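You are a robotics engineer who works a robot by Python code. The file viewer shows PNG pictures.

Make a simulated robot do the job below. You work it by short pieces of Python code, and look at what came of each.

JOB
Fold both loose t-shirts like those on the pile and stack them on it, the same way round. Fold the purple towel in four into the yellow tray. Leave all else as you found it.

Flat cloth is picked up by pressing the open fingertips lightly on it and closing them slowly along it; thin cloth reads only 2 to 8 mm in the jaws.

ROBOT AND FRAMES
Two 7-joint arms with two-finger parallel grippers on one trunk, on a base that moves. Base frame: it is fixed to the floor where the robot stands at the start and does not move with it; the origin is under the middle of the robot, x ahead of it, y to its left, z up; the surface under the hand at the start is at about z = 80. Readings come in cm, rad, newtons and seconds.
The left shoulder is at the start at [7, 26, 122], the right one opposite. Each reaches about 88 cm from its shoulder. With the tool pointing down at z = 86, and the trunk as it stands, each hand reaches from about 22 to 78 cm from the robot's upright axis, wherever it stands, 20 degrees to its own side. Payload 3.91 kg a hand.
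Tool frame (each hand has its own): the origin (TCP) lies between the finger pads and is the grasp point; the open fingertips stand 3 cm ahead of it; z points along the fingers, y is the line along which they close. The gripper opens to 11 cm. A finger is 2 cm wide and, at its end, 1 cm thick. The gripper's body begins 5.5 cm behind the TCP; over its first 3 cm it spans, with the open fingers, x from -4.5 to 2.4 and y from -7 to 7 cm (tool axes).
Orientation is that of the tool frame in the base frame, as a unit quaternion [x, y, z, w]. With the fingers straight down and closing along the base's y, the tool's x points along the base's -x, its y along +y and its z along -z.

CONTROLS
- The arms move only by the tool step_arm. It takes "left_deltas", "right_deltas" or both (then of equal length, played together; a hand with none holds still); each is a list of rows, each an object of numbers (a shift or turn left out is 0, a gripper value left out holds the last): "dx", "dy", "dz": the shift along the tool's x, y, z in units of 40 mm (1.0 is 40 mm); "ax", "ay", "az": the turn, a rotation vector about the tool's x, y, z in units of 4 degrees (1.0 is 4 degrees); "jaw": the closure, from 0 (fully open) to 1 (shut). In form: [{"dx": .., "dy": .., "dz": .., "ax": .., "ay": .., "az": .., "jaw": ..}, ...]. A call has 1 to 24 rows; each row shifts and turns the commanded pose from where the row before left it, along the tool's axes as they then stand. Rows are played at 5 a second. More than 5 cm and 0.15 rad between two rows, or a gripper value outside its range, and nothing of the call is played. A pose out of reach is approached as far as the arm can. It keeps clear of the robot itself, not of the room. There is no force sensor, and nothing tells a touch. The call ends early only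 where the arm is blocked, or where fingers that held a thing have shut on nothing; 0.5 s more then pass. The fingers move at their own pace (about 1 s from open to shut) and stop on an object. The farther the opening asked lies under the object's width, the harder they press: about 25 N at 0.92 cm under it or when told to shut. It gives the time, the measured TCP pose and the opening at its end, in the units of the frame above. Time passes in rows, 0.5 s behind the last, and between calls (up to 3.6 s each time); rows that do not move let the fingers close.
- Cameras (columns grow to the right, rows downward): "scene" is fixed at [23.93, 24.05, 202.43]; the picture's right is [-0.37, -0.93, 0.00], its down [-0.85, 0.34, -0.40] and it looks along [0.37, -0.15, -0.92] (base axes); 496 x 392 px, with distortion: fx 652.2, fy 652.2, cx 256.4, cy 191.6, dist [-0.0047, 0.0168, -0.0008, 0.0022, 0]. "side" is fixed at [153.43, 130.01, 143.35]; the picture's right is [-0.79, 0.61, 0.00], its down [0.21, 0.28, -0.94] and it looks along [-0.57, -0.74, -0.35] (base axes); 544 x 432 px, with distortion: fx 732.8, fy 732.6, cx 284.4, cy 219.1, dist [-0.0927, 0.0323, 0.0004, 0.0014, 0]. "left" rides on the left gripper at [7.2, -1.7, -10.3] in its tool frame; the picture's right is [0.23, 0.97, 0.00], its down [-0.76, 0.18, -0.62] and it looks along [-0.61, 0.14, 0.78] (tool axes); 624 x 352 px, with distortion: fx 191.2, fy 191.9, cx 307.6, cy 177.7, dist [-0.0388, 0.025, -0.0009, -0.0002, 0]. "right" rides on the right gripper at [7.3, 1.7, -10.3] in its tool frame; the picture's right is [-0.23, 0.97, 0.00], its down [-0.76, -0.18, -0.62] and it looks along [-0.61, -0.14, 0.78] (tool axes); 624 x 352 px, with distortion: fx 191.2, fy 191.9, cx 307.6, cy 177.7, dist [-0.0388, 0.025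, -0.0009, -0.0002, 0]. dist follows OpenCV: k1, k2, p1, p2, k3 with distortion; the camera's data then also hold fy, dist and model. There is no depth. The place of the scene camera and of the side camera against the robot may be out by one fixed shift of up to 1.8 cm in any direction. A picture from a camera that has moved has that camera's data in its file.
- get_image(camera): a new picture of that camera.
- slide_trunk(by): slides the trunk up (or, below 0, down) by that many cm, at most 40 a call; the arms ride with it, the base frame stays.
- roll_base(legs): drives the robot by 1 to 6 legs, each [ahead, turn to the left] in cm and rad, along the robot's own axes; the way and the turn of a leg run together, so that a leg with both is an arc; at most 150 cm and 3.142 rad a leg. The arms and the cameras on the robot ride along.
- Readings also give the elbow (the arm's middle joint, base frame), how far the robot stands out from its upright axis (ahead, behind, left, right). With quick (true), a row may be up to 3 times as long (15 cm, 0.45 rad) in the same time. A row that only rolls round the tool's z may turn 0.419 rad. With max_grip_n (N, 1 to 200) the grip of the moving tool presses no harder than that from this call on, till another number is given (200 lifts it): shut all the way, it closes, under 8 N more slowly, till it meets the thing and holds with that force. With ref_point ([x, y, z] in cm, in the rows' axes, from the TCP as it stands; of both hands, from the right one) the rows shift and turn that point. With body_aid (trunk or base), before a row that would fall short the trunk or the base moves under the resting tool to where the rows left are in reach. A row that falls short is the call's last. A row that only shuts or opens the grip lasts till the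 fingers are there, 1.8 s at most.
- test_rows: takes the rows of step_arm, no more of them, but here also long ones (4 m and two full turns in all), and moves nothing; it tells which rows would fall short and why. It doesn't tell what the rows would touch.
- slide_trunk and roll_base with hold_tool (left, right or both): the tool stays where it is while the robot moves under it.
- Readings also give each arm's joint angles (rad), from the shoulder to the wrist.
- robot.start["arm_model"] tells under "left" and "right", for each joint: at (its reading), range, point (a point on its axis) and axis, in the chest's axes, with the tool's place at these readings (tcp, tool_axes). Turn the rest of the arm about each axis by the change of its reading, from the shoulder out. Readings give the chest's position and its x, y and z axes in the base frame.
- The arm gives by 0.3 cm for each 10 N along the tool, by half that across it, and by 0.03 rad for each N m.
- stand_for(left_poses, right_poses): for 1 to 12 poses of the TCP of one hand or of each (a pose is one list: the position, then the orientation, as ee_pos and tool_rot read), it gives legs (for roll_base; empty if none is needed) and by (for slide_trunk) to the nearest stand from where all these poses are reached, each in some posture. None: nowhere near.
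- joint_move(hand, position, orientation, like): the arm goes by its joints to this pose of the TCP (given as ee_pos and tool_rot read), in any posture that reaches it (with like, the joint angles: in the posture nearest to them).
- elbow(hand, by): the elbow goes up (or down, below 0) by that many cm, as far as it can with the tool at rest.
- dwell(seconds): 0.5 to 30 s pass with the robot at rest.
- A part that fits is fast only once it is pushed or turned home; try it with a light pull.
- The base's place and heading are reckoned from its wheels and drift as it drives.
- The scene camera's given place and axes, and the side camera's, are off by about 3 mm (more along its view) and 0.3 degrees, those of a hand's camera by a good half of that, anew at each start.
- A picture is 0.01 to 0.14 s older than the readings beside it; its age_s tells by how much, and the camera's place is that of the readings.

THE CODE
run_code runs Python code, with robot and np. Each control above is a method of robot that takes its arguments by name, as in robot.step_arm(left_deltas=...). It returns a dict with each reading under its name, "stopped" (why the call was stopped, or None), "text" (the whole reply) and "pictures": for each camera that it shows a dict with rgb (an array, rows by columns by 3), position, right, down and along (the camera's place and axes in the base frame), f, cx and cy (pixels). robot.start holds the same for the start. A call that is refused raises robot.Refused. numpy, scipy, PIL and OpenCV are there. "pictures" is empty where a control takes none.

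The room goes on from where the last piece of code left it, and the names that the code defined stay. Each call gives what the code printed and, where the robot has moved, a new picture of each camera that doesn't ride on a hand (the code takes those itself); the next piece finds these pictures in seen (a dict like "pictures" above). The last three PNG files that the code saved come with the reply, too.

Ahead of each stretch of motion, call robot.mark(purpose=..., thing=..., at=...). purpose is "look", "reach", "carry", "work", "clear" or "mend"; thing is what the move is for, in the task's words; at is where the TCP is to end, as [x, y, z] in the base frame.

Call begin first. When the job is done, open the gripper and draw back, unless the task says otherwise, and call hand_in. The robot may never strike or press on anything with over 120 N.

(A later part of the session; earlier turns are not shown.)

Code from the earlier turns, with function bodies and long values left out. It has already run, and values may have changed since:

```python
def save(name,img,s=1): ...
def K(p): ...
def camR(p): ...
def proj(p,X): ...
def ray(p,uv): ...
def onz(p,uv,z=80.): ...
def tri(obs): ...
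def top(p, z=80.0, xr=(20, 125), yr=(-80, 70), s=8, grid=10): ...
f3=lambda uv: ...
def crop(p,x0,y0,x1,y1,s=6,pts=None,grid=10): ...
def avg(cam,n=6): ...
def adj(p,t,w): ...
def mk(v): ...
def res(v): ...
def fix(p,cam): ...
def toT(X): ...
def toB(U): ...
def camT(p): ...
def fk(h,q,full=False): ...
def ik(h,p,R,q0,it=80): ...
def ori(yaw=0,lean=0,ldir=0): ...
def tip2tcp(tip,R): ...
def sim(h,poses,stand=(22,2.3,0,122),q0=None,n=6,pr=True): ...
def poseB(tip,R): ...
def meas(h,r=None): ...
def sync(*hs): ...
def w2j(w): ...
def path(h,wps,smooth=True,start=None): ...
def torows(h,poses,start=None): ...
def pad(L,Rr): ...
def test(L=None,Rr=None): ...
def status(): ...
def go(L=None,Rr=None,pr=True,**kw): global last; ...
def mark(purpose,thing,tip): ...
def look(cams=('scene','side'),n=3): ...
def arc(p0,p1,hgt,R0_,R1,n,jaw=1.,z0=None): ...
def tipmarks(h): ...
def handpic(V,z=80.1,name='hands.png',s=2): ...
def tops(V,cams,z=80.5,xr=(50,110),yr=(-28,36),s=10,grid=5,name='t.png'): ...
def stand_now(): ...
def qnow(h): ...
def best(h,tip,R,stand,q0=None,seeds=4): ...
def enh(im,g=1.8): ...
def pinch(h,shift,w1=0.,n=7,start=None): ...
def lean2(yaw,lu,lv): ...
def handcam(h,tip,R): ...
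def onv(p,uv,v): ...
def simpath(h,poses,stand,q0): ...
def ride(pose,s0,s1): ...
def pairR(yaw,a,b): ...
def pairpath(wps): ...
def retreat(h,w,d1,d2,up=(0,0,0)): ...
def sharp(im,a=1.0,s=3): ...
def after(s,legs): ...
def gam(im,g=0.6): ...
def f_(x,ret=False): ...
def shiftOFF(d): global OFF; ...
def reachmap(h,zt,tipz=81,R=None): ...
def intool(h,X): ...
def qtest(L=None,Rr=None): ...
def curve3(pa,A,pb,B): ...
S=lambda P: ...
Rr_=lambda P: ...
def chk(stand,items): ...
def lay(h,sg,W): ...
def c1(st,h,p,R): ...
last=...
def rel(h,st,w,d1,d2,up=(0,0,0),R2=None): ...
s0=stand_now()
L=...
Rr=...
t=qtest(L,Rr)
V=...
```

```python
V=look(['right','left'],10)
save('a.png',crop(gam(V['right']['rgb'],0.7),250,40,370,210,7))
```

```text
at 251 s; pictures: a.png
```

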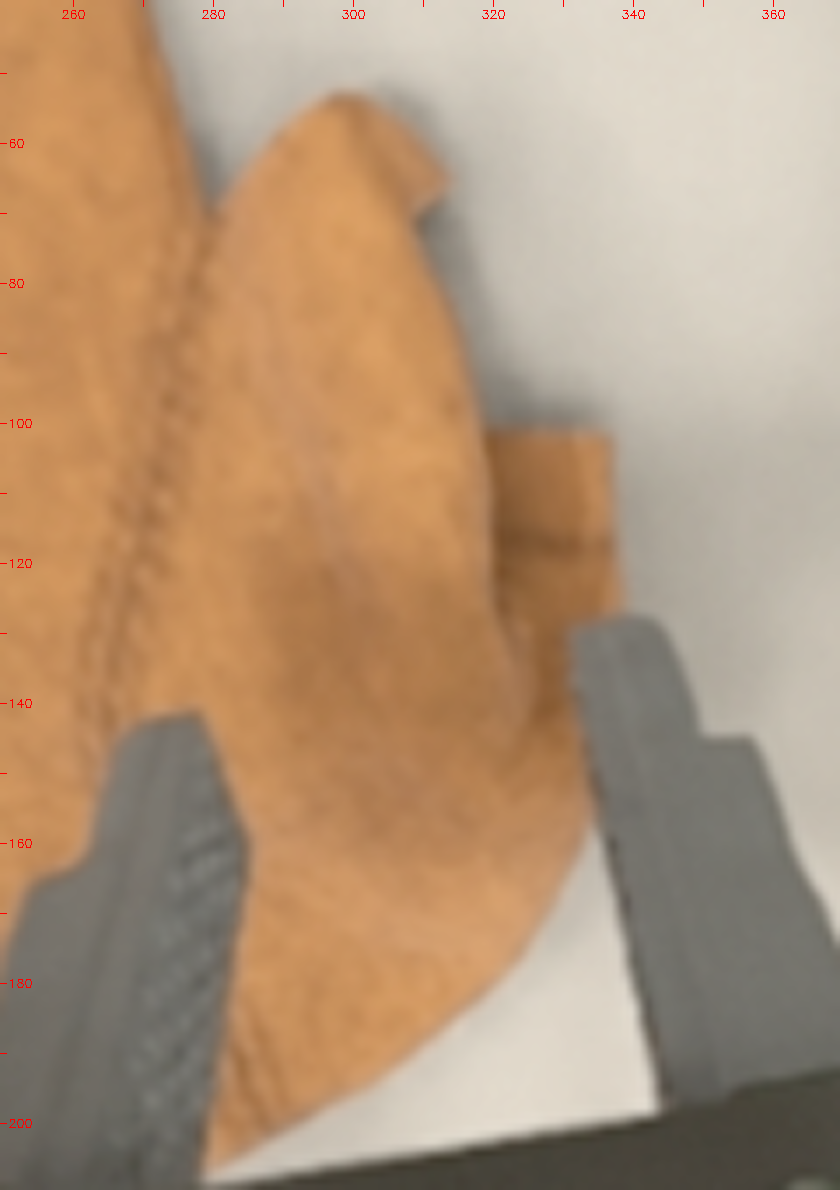

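```python
L=path('left',[(6,[89,-4.0,80.7],None,3.5),(3,[89,-4.0,79.98],None,None)])
L+=pinch('left',(0,1.7),start=L[-1])
Rr=path('right',[(4,[61.9,-11.0,83.4],None,0.3),(3,[61.8,-10.6,80.9],None,0),(2,[61.8,-10.5,80.05],None,None),(1,None,None,None),(4,[61.2,-13,80.05],None,None),(4,[58.8,-15.3,80.05],None,None),(2,[58.7,-15.3,81.2],None,None),(4,[60.5,-11.5,83.2],None,4)])
t=qtest(L,Rr);print(t)
if 'every row is in reach' in t:
    mark('work','orange t-shirt',[58.8,-15.3,80]);go(L,Rr)
    V=look(['scene','side','left','right'],4);handpic(V,80.2,'a.png')
    save('b.png',crop(V['side'],60,130,380,320,4))
    tops(V,['left','right'],z=80.4,xr=(48,100),yr=(-18,22),s=18,grid=2,name='c.png')
```

```text
every row is in reach
left tip [89.01 -2.41 80.26] cmd [89.   -2.3  79.98] rot err 0.4 w 0.28 q [ 1.55 -0.22 -2.18  0.97 -1.04  0.31 -0.12] elbow [ 78.31  15.87 119.8 ]
right tip [ 60.37 -11.45  83.22] cmd [ 60.5 -11.5  83.2] rot err 0.4 w 4.02 q [ 1.6   0.24 -2.1   2.42 -1.19 -0.37  0.35] elbow [ 71.04 -31.3  121.7 ]
at 256 s; pictures: scene, side, a.png, b.png, c.png
```

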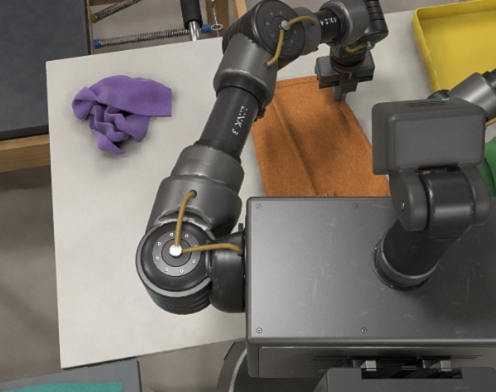

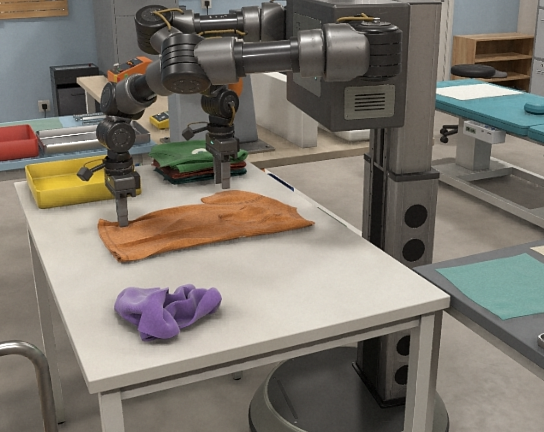

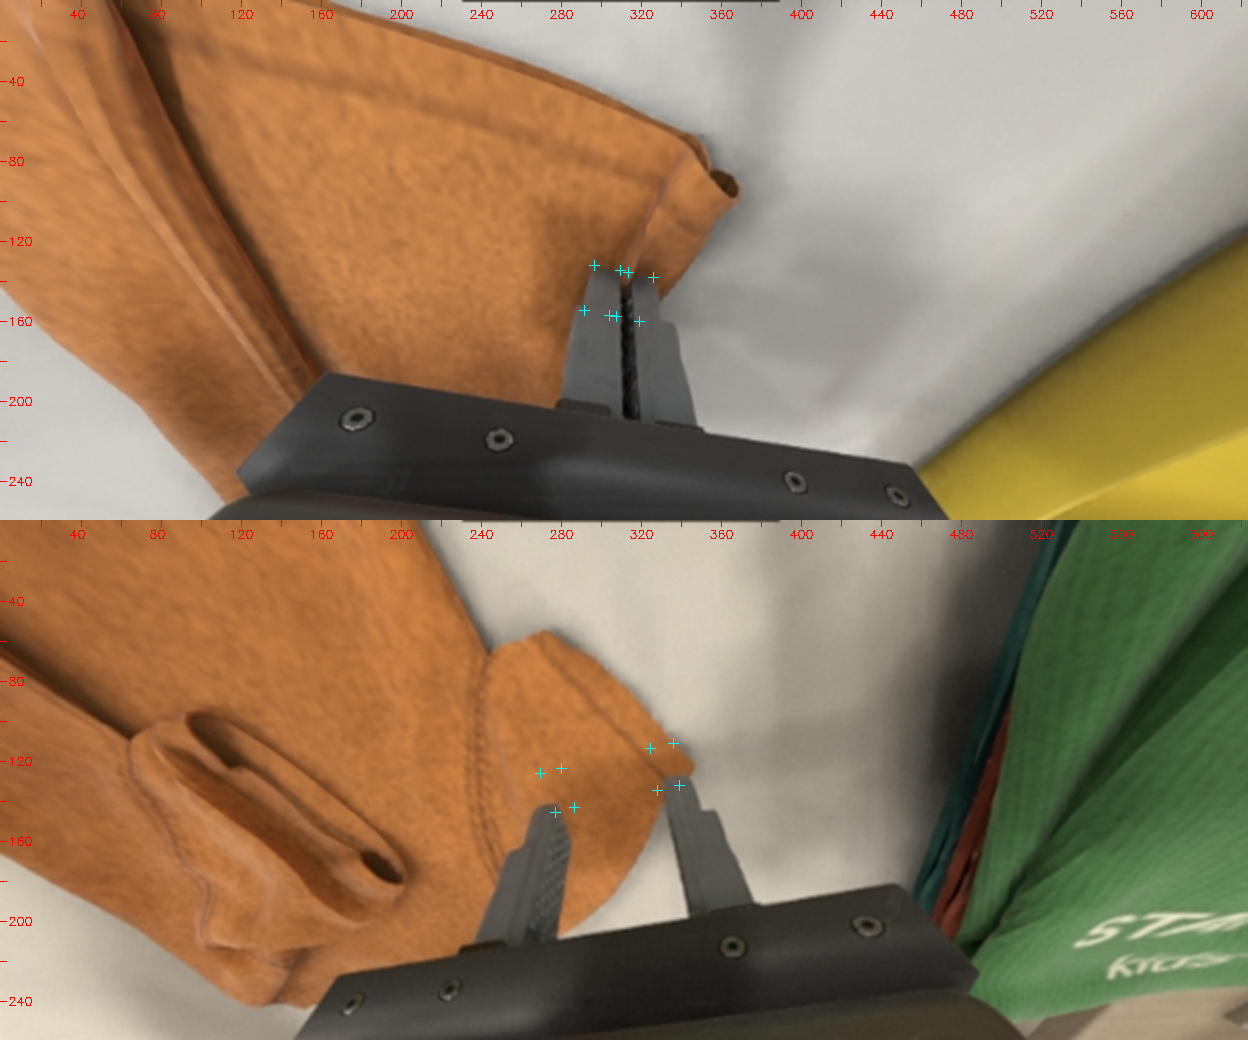

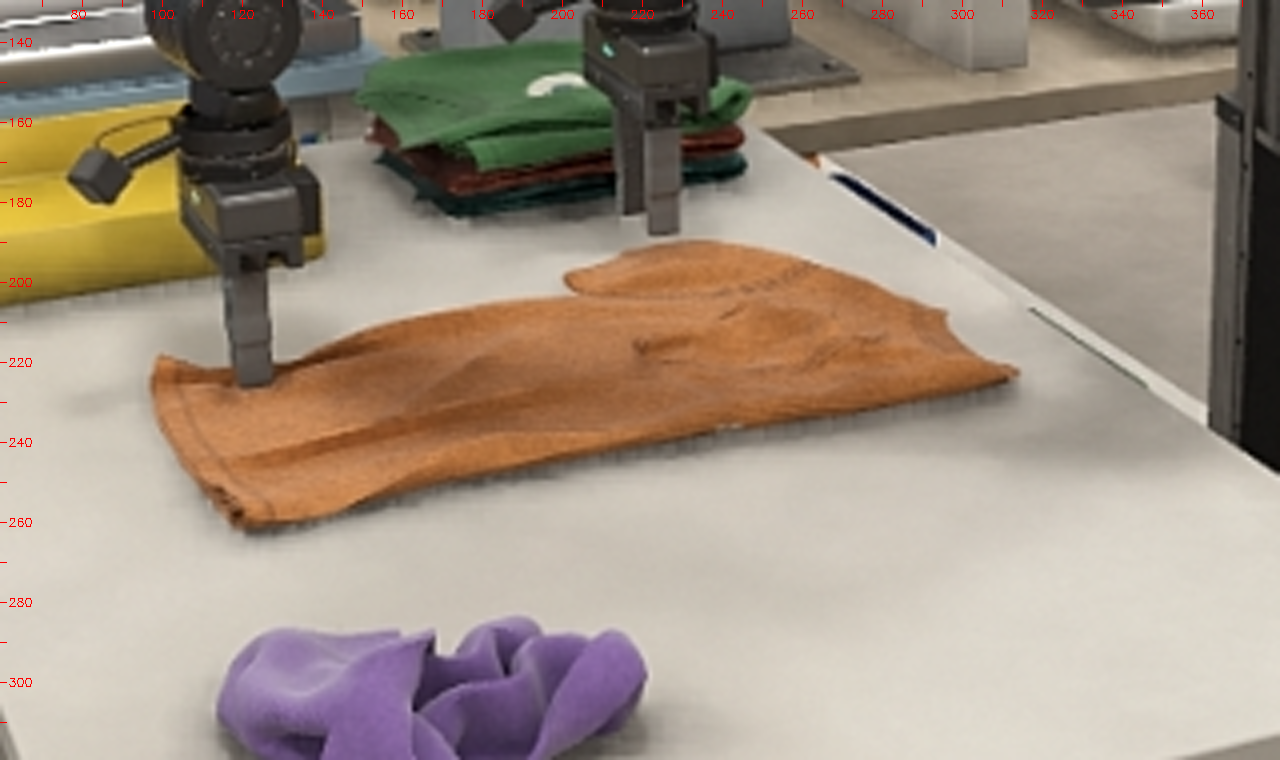

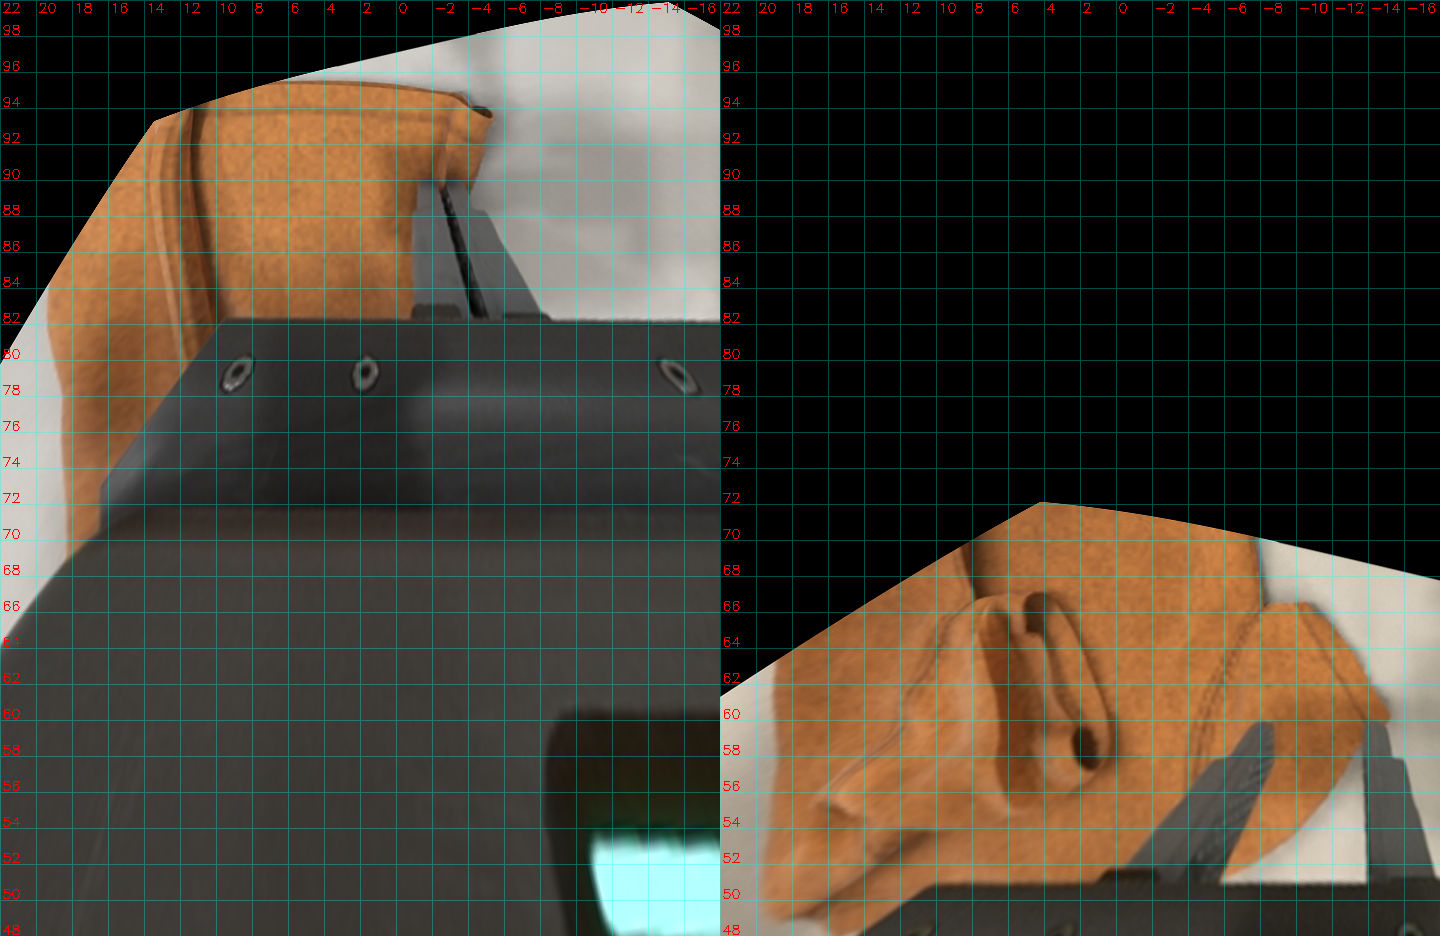

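```python
Rr=path('right',[(3,[60.7,-11.2,80.7],None,4.0),(3,[60.7,-11.2,79.98],None,None)])
Rr+=pinch('right',(0,1.9),start=Rr[-1])
mark('reach','orange t-shirt',[60.7,-9.3,80]);go(None,Rr)
if 0.2<last['right_gripper_width']<0.8:
    AR=arc([60.7,-9.3,80.2],[60.5,5.8,83.2],5.6,ori(-180),lean2(-180,0,-24),14)
    AL=arc([89,-2.3,80.2],[89,3.0,81.6],2.4,ori(-180),lean2(-180,0,-38),14)
    t=qtest(AL[:9],AR[:9]);print(t)
    if 'every row is in reach' in t:
        mark('work','orange t-shirt',[60.5,5.8,83.2]);go(AL[:9],AR[:9])
        last=robot.roll_base(legs=[[0,np.radians(10)]],hold_tool='both');print(last['stopped']);sync();status();print(np.round(stand_now(),1))
        t=qtest(AL[9:],AR[9:]);print(t)
        V=look(['side','left','right'],3);handpic(V,80.2,'a.png');save('b.png',crop(V['side'],60,130,380,320,4))
        tops(V,['side','left','right'],z=80.7,xr=(42,102),yr=(-18,26),s=11,name='c.png')
```

```text
left tip [89.   -2.39 80.26] cmd [89.   -2.3  79.98] rot err 0.3 w 0.28 q [ 1.55 -0.22 -2.18  0.97 -1.04  0.31 -0.12] elbow [ 78.29  15.97 119.8 ]
right tip [60.64 -9.33 80.39] cmd [60.7  -9.3  79.98] rot err 0.4 w 0.32 q [ 1.52  0.18 -2.11  2.32 -1.19 -0.4   0.33] elbow [ 71.58 -29.04 118.7 ]
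every row is in reach
left tip [88.96  1.63 83.37] cmd [89.    1.69 83.32] rot err 0.3 w 0.28 q [ 1.52  0.29 -1.95  1.5  -0.73  0.06 -0.17] elbow [ 82.24  34.3  119.3 ]
right tip [60.49  2.14 87.31] cmd [60.55  2.07 87.29] rot err 0.1 w 0.3 q [ 1.76 -0.38 -1.99  2.1  -1.27  0.1   0.67] elbow [ 71.35  -7.92 127.6 ]
None
left tip [89.    1.65 83.32] cmd [89.    1.65 83.32] rot err 0.0 w 0.28 q [ 1.51  0.03 -1.95  1.25 -0.76  0.19 -0.27] elbow [ 77.69  32.61 118.7 ]
right tip [60.55  2.1  87.3 ] cmd [60.55  2.1  87.3 ] rot err 0.0 w 0.3 q [ 1.75 -0.27 -2.02  2.24 -1.25  0.06  0.87] elbow [ 75.31  -4.92 127.5 ]
[ 32.5   9.   -0.  122.3]
every row is in reach
at 268 s; pictures: scene, side, a.png, b.png, c.png
```

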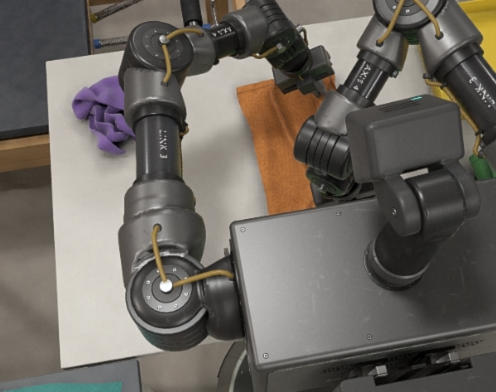

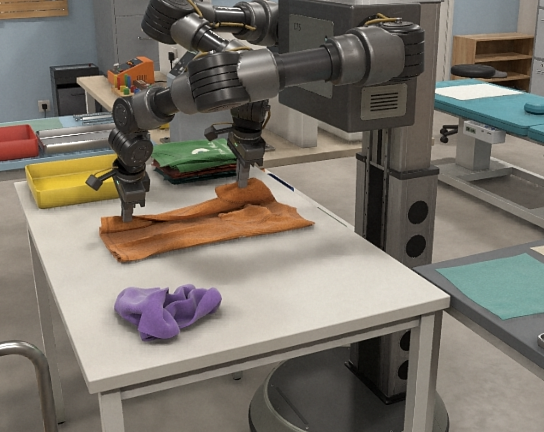

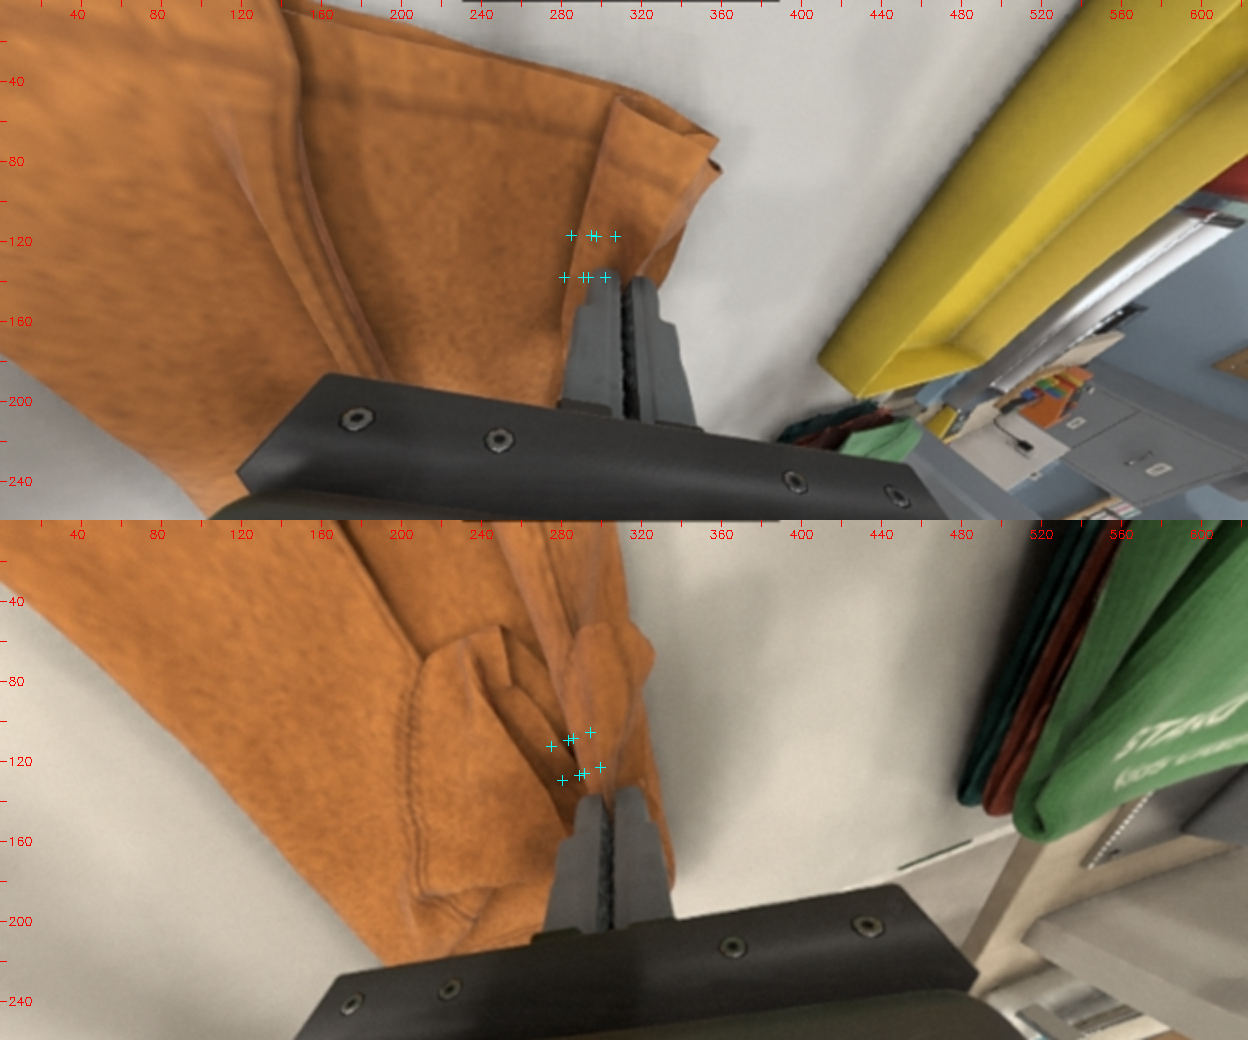

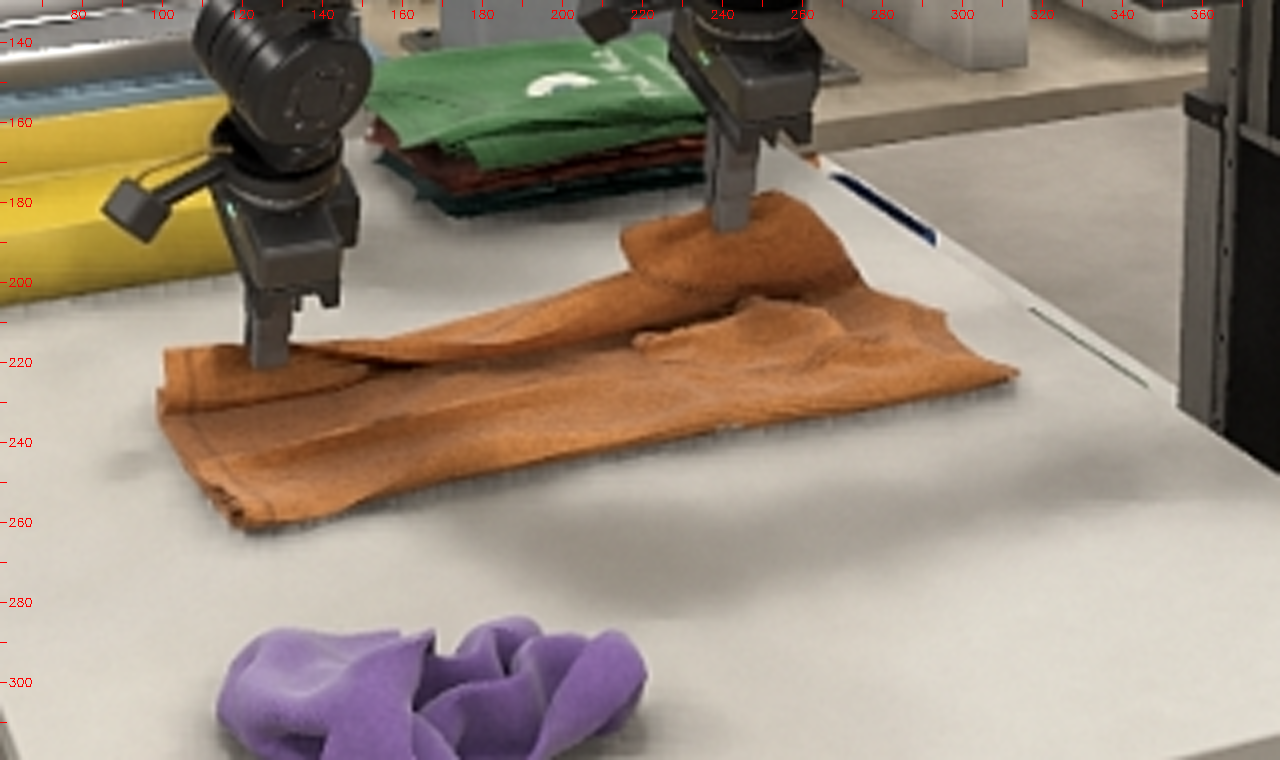

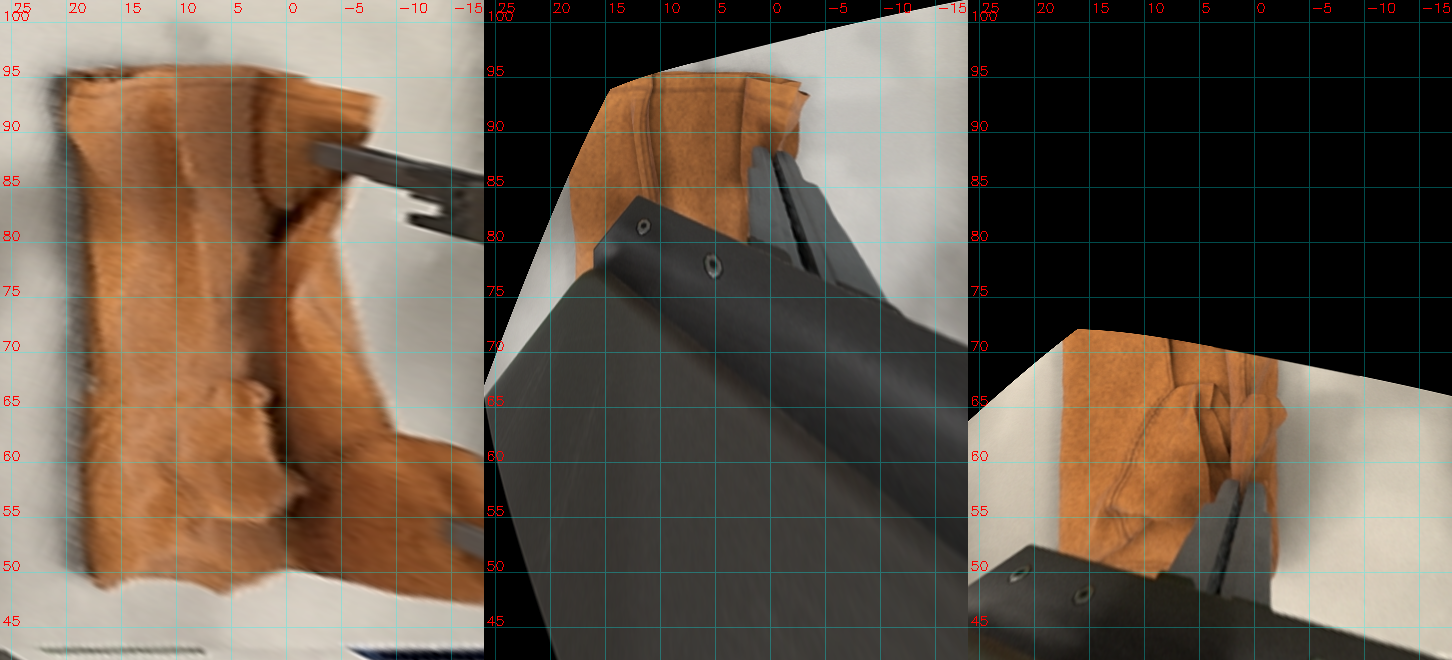

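```python
L=path('left',[(3,[89,4.2,83.2],lean2(-180,0,-30),None),(3,[89,5.8,81.9],lean2(-180,0,-36),None)])
t=qtest(L,AR[9:]);print(t)
if 'every row is in reach' in t:
    go(L,AR[9:])
    V=look(['side','left','right'],4);handpic(V,80.2,'a.png');save('b.png',crop(V['side'],60,130,380,320,4))
    tops(V,['side','left','right'],z=80.7,xr=(42,102),yr=(-18,26),s=11,name='c.png')
```

```text
every row is in reach
left tip [89.    5.81 81.89] cmd [89.   5.8 81.9] rot err 0.3 w 0.28 q [ 1.42  0.24 -1.92  1.36 -0.59  0.19 -0.4 ] elbow [ 76.84  40.4  115.6 ]
right tip [60.49  5.85 83.18] cmd [60.5  5.8 83.2] rot err 0.1 w 0.3 q [ 1.55 -0.41 -2.03  1.93 -1.46  0.12  0.74] elbow [ 73.53   0.01 120.4 ]
at 270 s; pictures: scene, side, a.png, b.png, c.png
```

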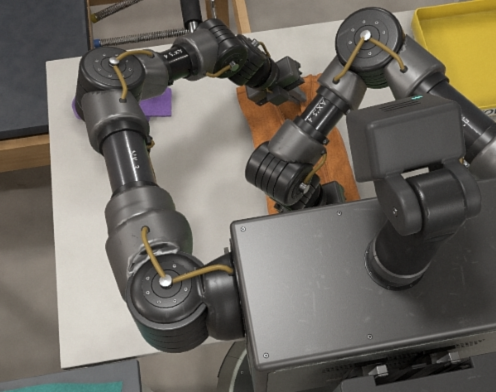

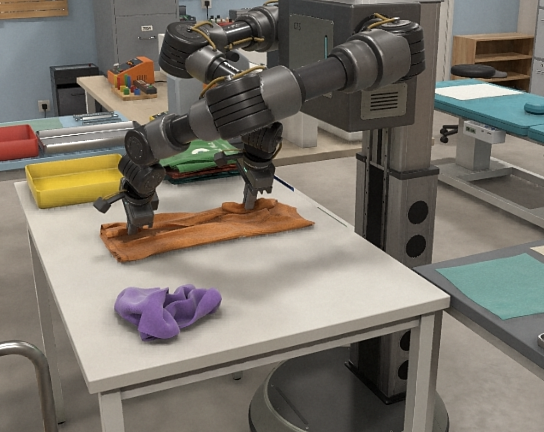

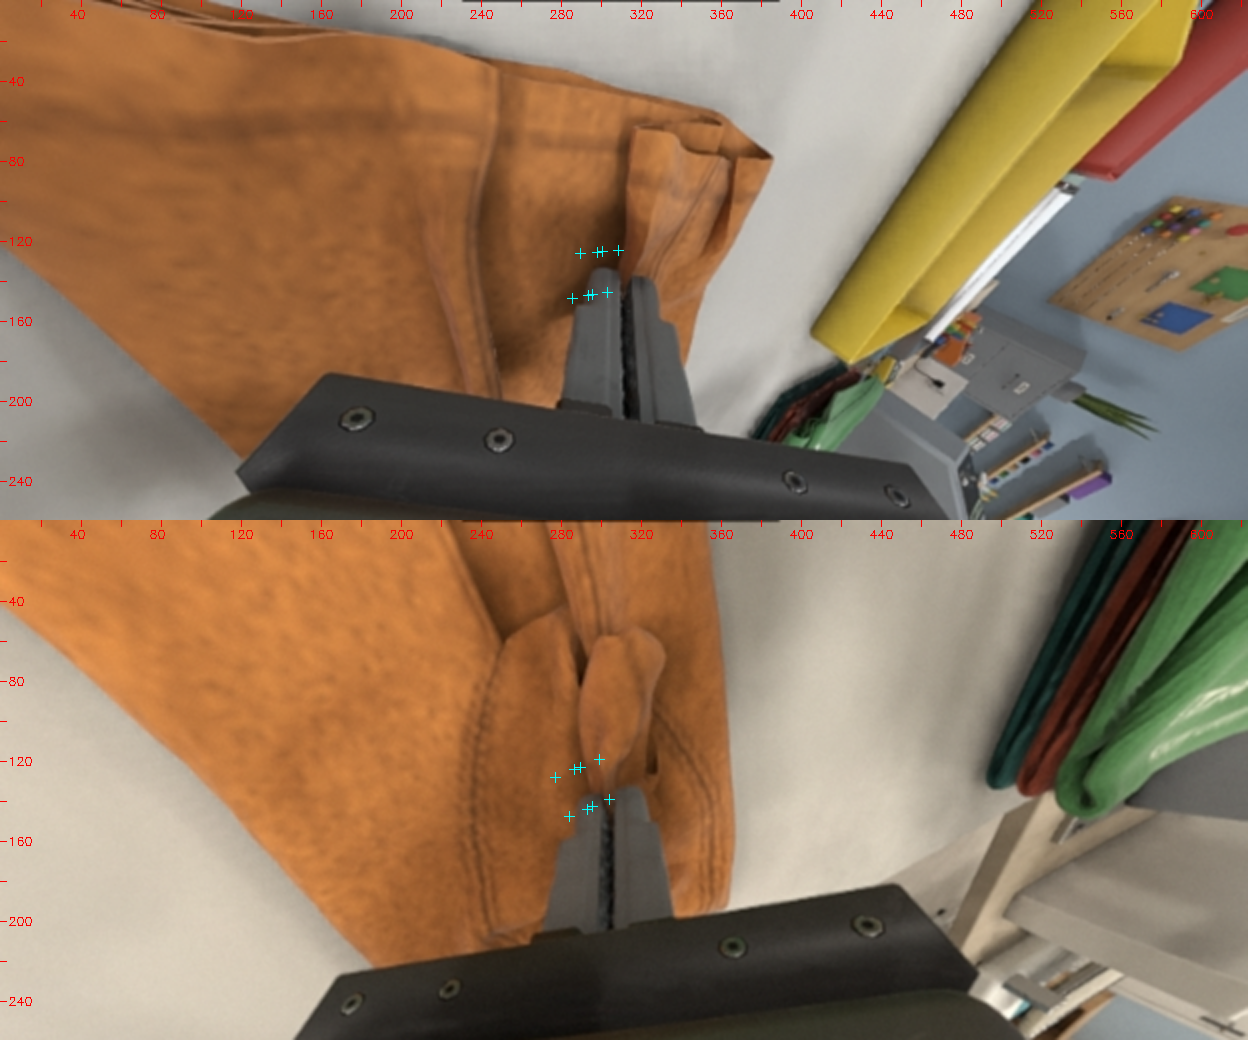

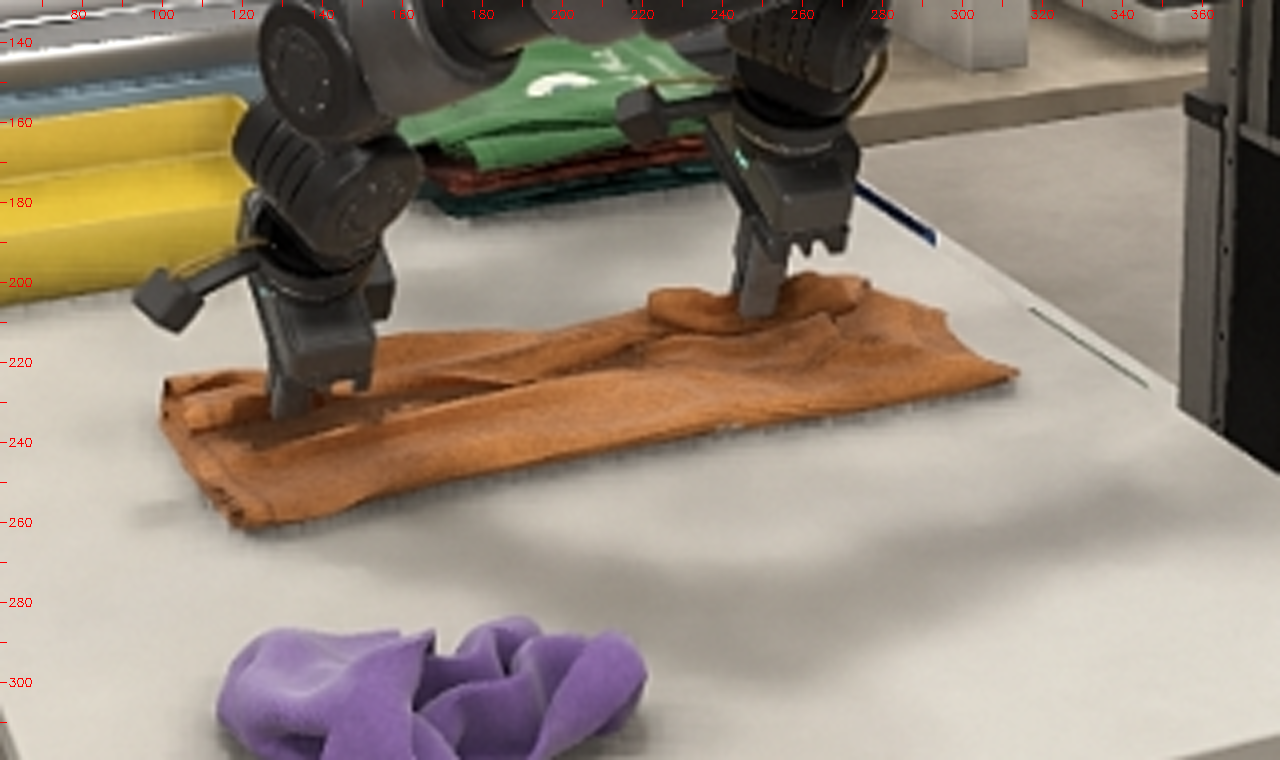

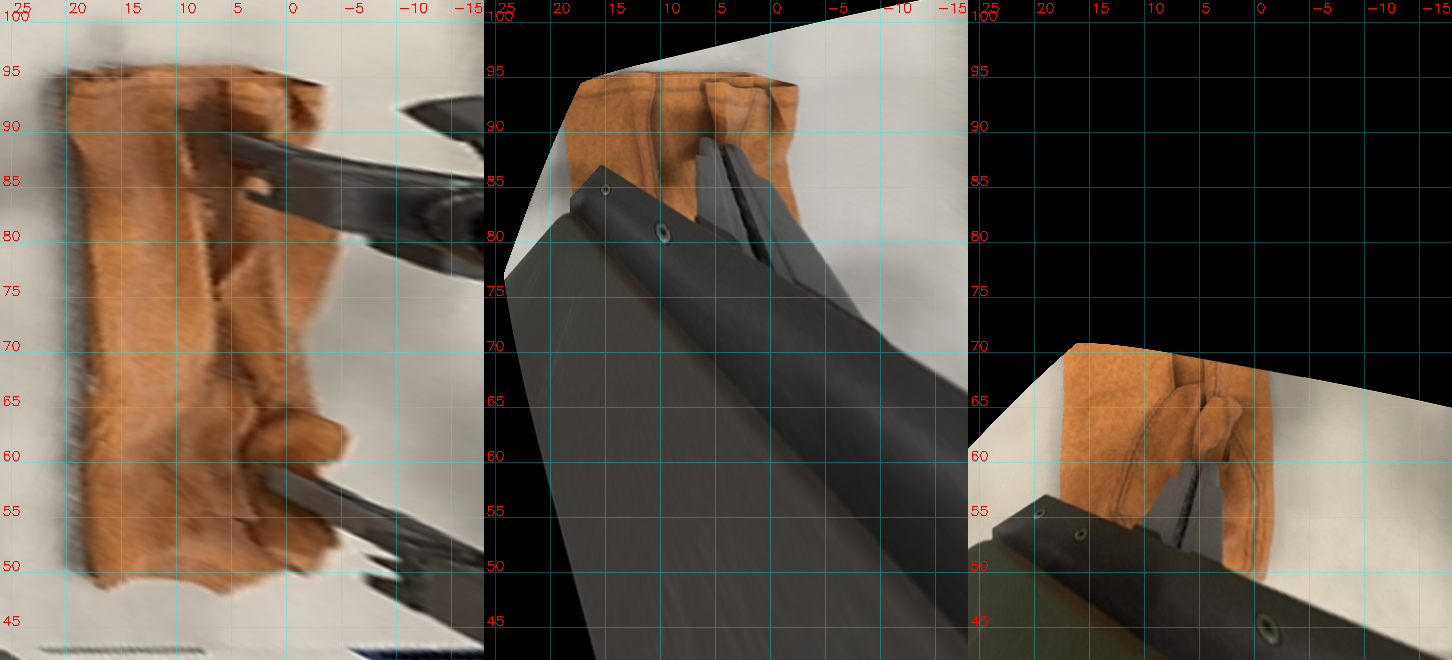

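```python
L=path('left',[(4,[89,8.3,81.8],lean2(-180,0,-36),None)])
Rr=path('right',[(4,[60.3,6.6,83.0],lean2(-180,0,-22),None)])
L+=rel('left',L[-1],3.5,2,4,(0,-2,1),lean2(-180,0,-22));Rr+=rel('right',Rr[-1],4,2,4,(0,-1.5,0.5),lean2(-180,0,-12))
t=qtest(L,Rr);print(t)
if 'every row is in reach' in t:
    mark('clear','orange t-shirt',L[-1][0]);go(L,Rr)
    V=look(['scene','side','left','right'],6);handpic(V,80.2,'a.png')
    save('b.png',crop(gam(V['side']['rgb'],0.8),90,180,330,275,6))
    tops(V,['scene','left','right'],z=81,xr=(42,102),yr=(-14,26),s=13,name='c.png')
```

```text
every row is in reach
left tip [88.98  8.64 86.08] cmd [89.    8.65 86.04] rot err 0.4 w 3.48 q [ 1.59  0.17 -1.95  1.42 -0.83  0.18 -0.27] elbow [ 77.75  38.04 121.9 ]
right tip [60.28  6.58 87.26] cmd [60.3   6.6  87.21] rot err 0.2 w 4.0 q [ 1.71 -0.3  -1.94  2.16 -1.29  0.05  0.85] elbow [ 75.07  -3.85 126.  ]
at 273 s; pictures: scene, side, a.png, b.png, c.png
```

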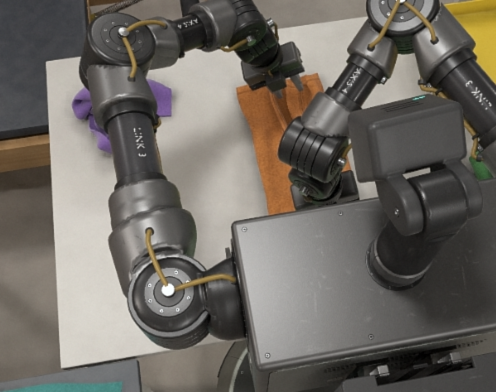

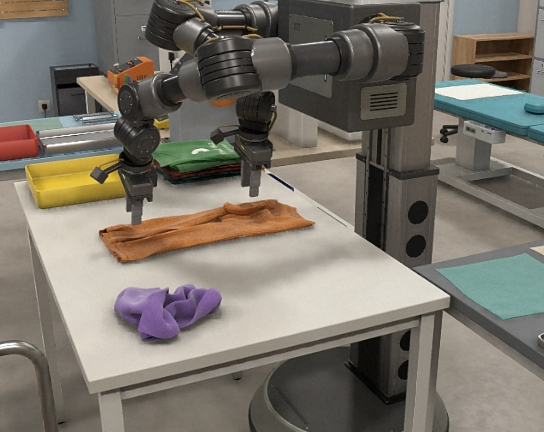

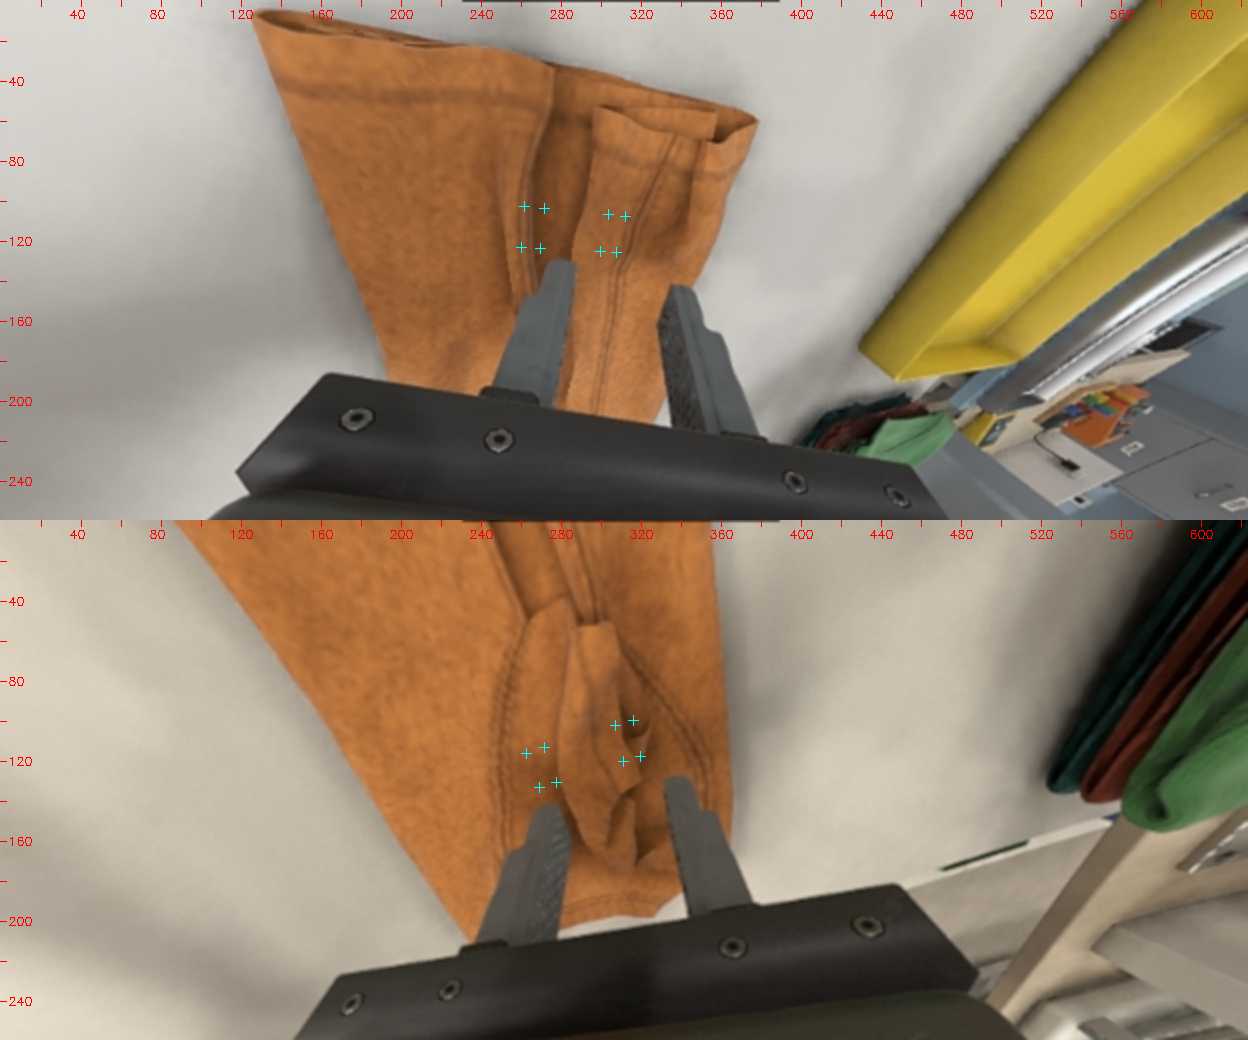

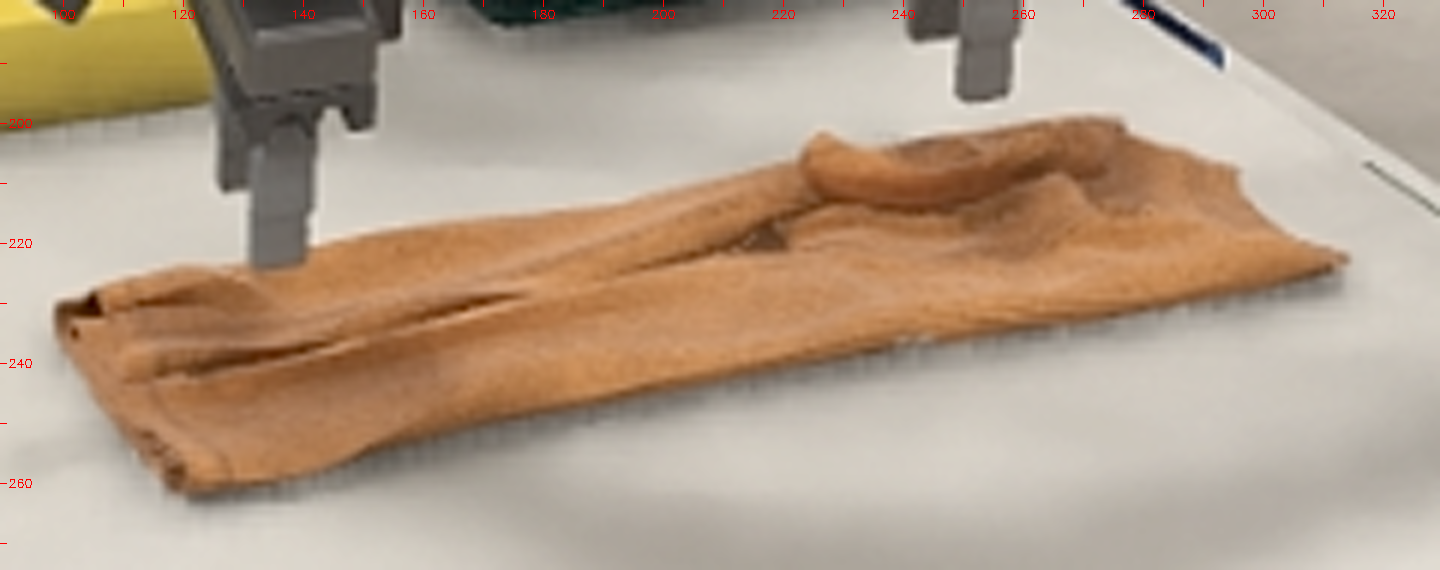

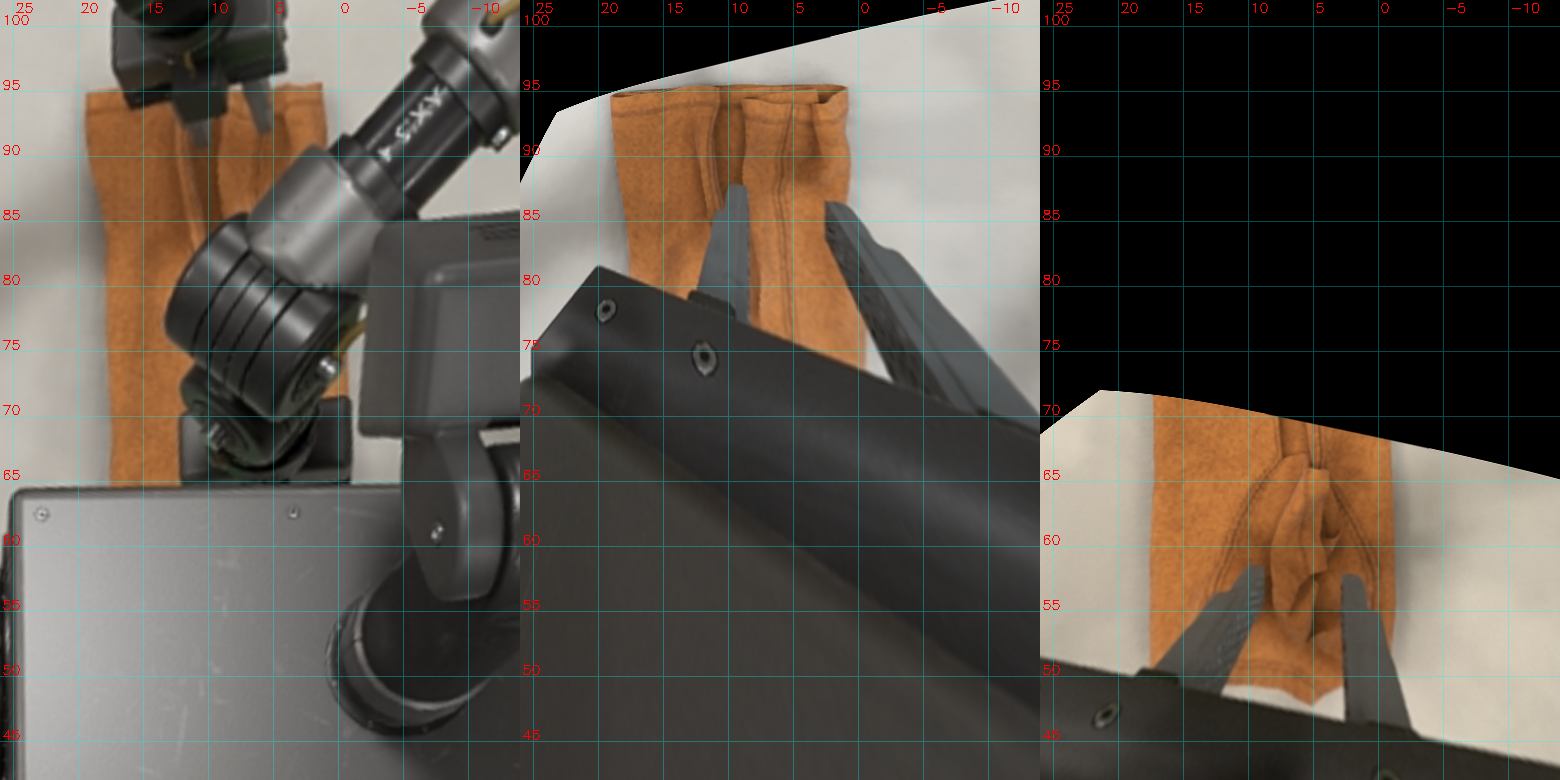

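```python
save('a.png',crop(gam(V['right']['rgb'],0.7),225,20,375,215,6))
s0=stand_now()
for yaw in (-90,-270):
    print(yaw,[c1(s0,'right',p,lean2(yaw,0,lv)) for p,lv in (((60,0,82.3),-5),((60,7,82.2),-10),((60,13,82.2),-10),((60,13,82.2),0),((92.2,4.3,80.3),5))])
print(c1(s0,'left',(92.2,17.5,80.3),lean2(-90,0,-5)))
for nm,a,b in (('top far',(226,202),(303,52)),('near',(272,203),(318,172))):
    X,r=tri([(V['side'],a),(V['right'],b)]);print(nm,np.round(X,1),r)
```

```text
-90 [0.0, 0.0, 0.3, 0.0, 0.0]
-270 [0.0, 0.0, 0.3, 0.0, 0.0]
0.0
top far [66.   4.7 84.5] [0.13 0.13]
near [54.2  5.6 82.8] [0.09 0.09]
at 273 s; pictures: a.png
```

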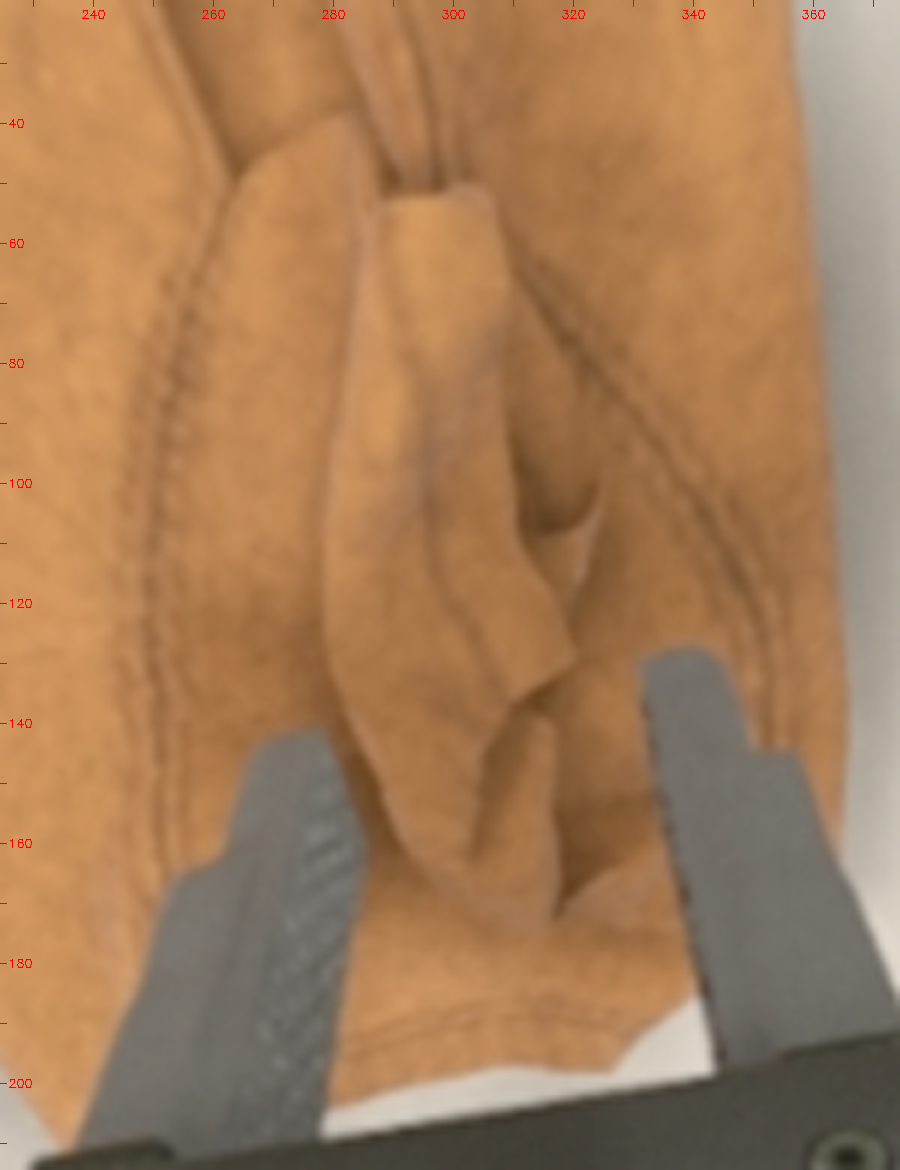

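```python
Rr=path('right',[(4,[60.6,1.2,84.6],lean2(-180,0,-6),0.6),(3,[60.6,1.6,82.1],lean2(-180,0,-7),None),(5,[60.6,8,82.1],lean2(-180,0,-10),None),(4,[60.4,13.3,82.1],lean2(-180,0,-7),None),(3,[62,13,87],lean2(-200,0,-3),None),(6,[80,5,90],lean2(-245,0,3),4.3),(5,[92.1,4.3,83.6],lean2(-270,0,5),None)])
L=path('left',[(7,[91,18,88],lean2(-135,0,-10),4.3),(7,[92.1,17.6,83.6],lean2(-90,0,-5),None)])
t=qtest(L,Rr);print(t)
```

```text
every row is in reach
at 273 s; pictures: scene, side
```

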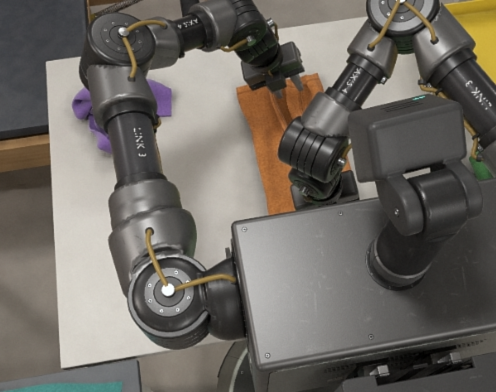

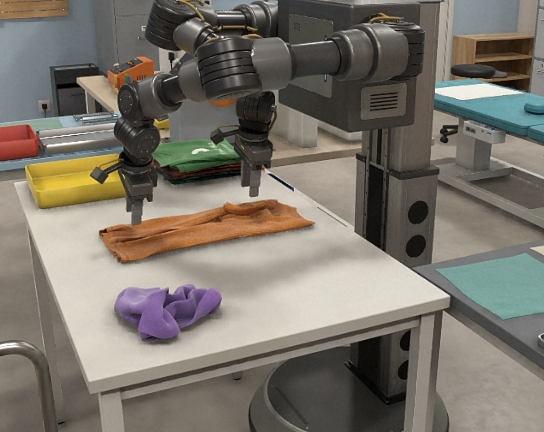

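```python
for vr in (6,8,10):
    R2=path('right',[(8,[80,0,92],lean2(-245,0,3),4.3),(6,[92.1,vr,83.6],lean2(-270,0,5),None)])
    print(vr,qtest(L,R2))
mark('work','orange t-shirt',[60.4,13.3,82.1]);go(L,Rr[:19])
V=look(['side','right'],4);handpic(V,80.2,'a.png');save('b.png',crop(gam(V['side']['rgb'],0.8),90,180,330,275,6))
```

```text
6 every row is in reach
8 every row is in reach
10 every row is in reach
left tip [92.13 17.66 83.6 ] cmd [92.1 17.6 83.6] rot err 0.4 w 4.38 q [ 1.51  0.14 -1.82  1.16 -1.24  0.09  1.03] elbow [ 77.73  36.71 119.1 ]
right tip [62.04 12.99 87.07] cmd [62. 13. 87.] rot err 0.3 w 0.62 q [ 1.69 -0.3  -1.9   2.03 -1.23 -0.01  1.08] elbow [ 75.17  -3.83 125.5 ]
at 277 s; pictures: scene, side, a.png, b.png
```

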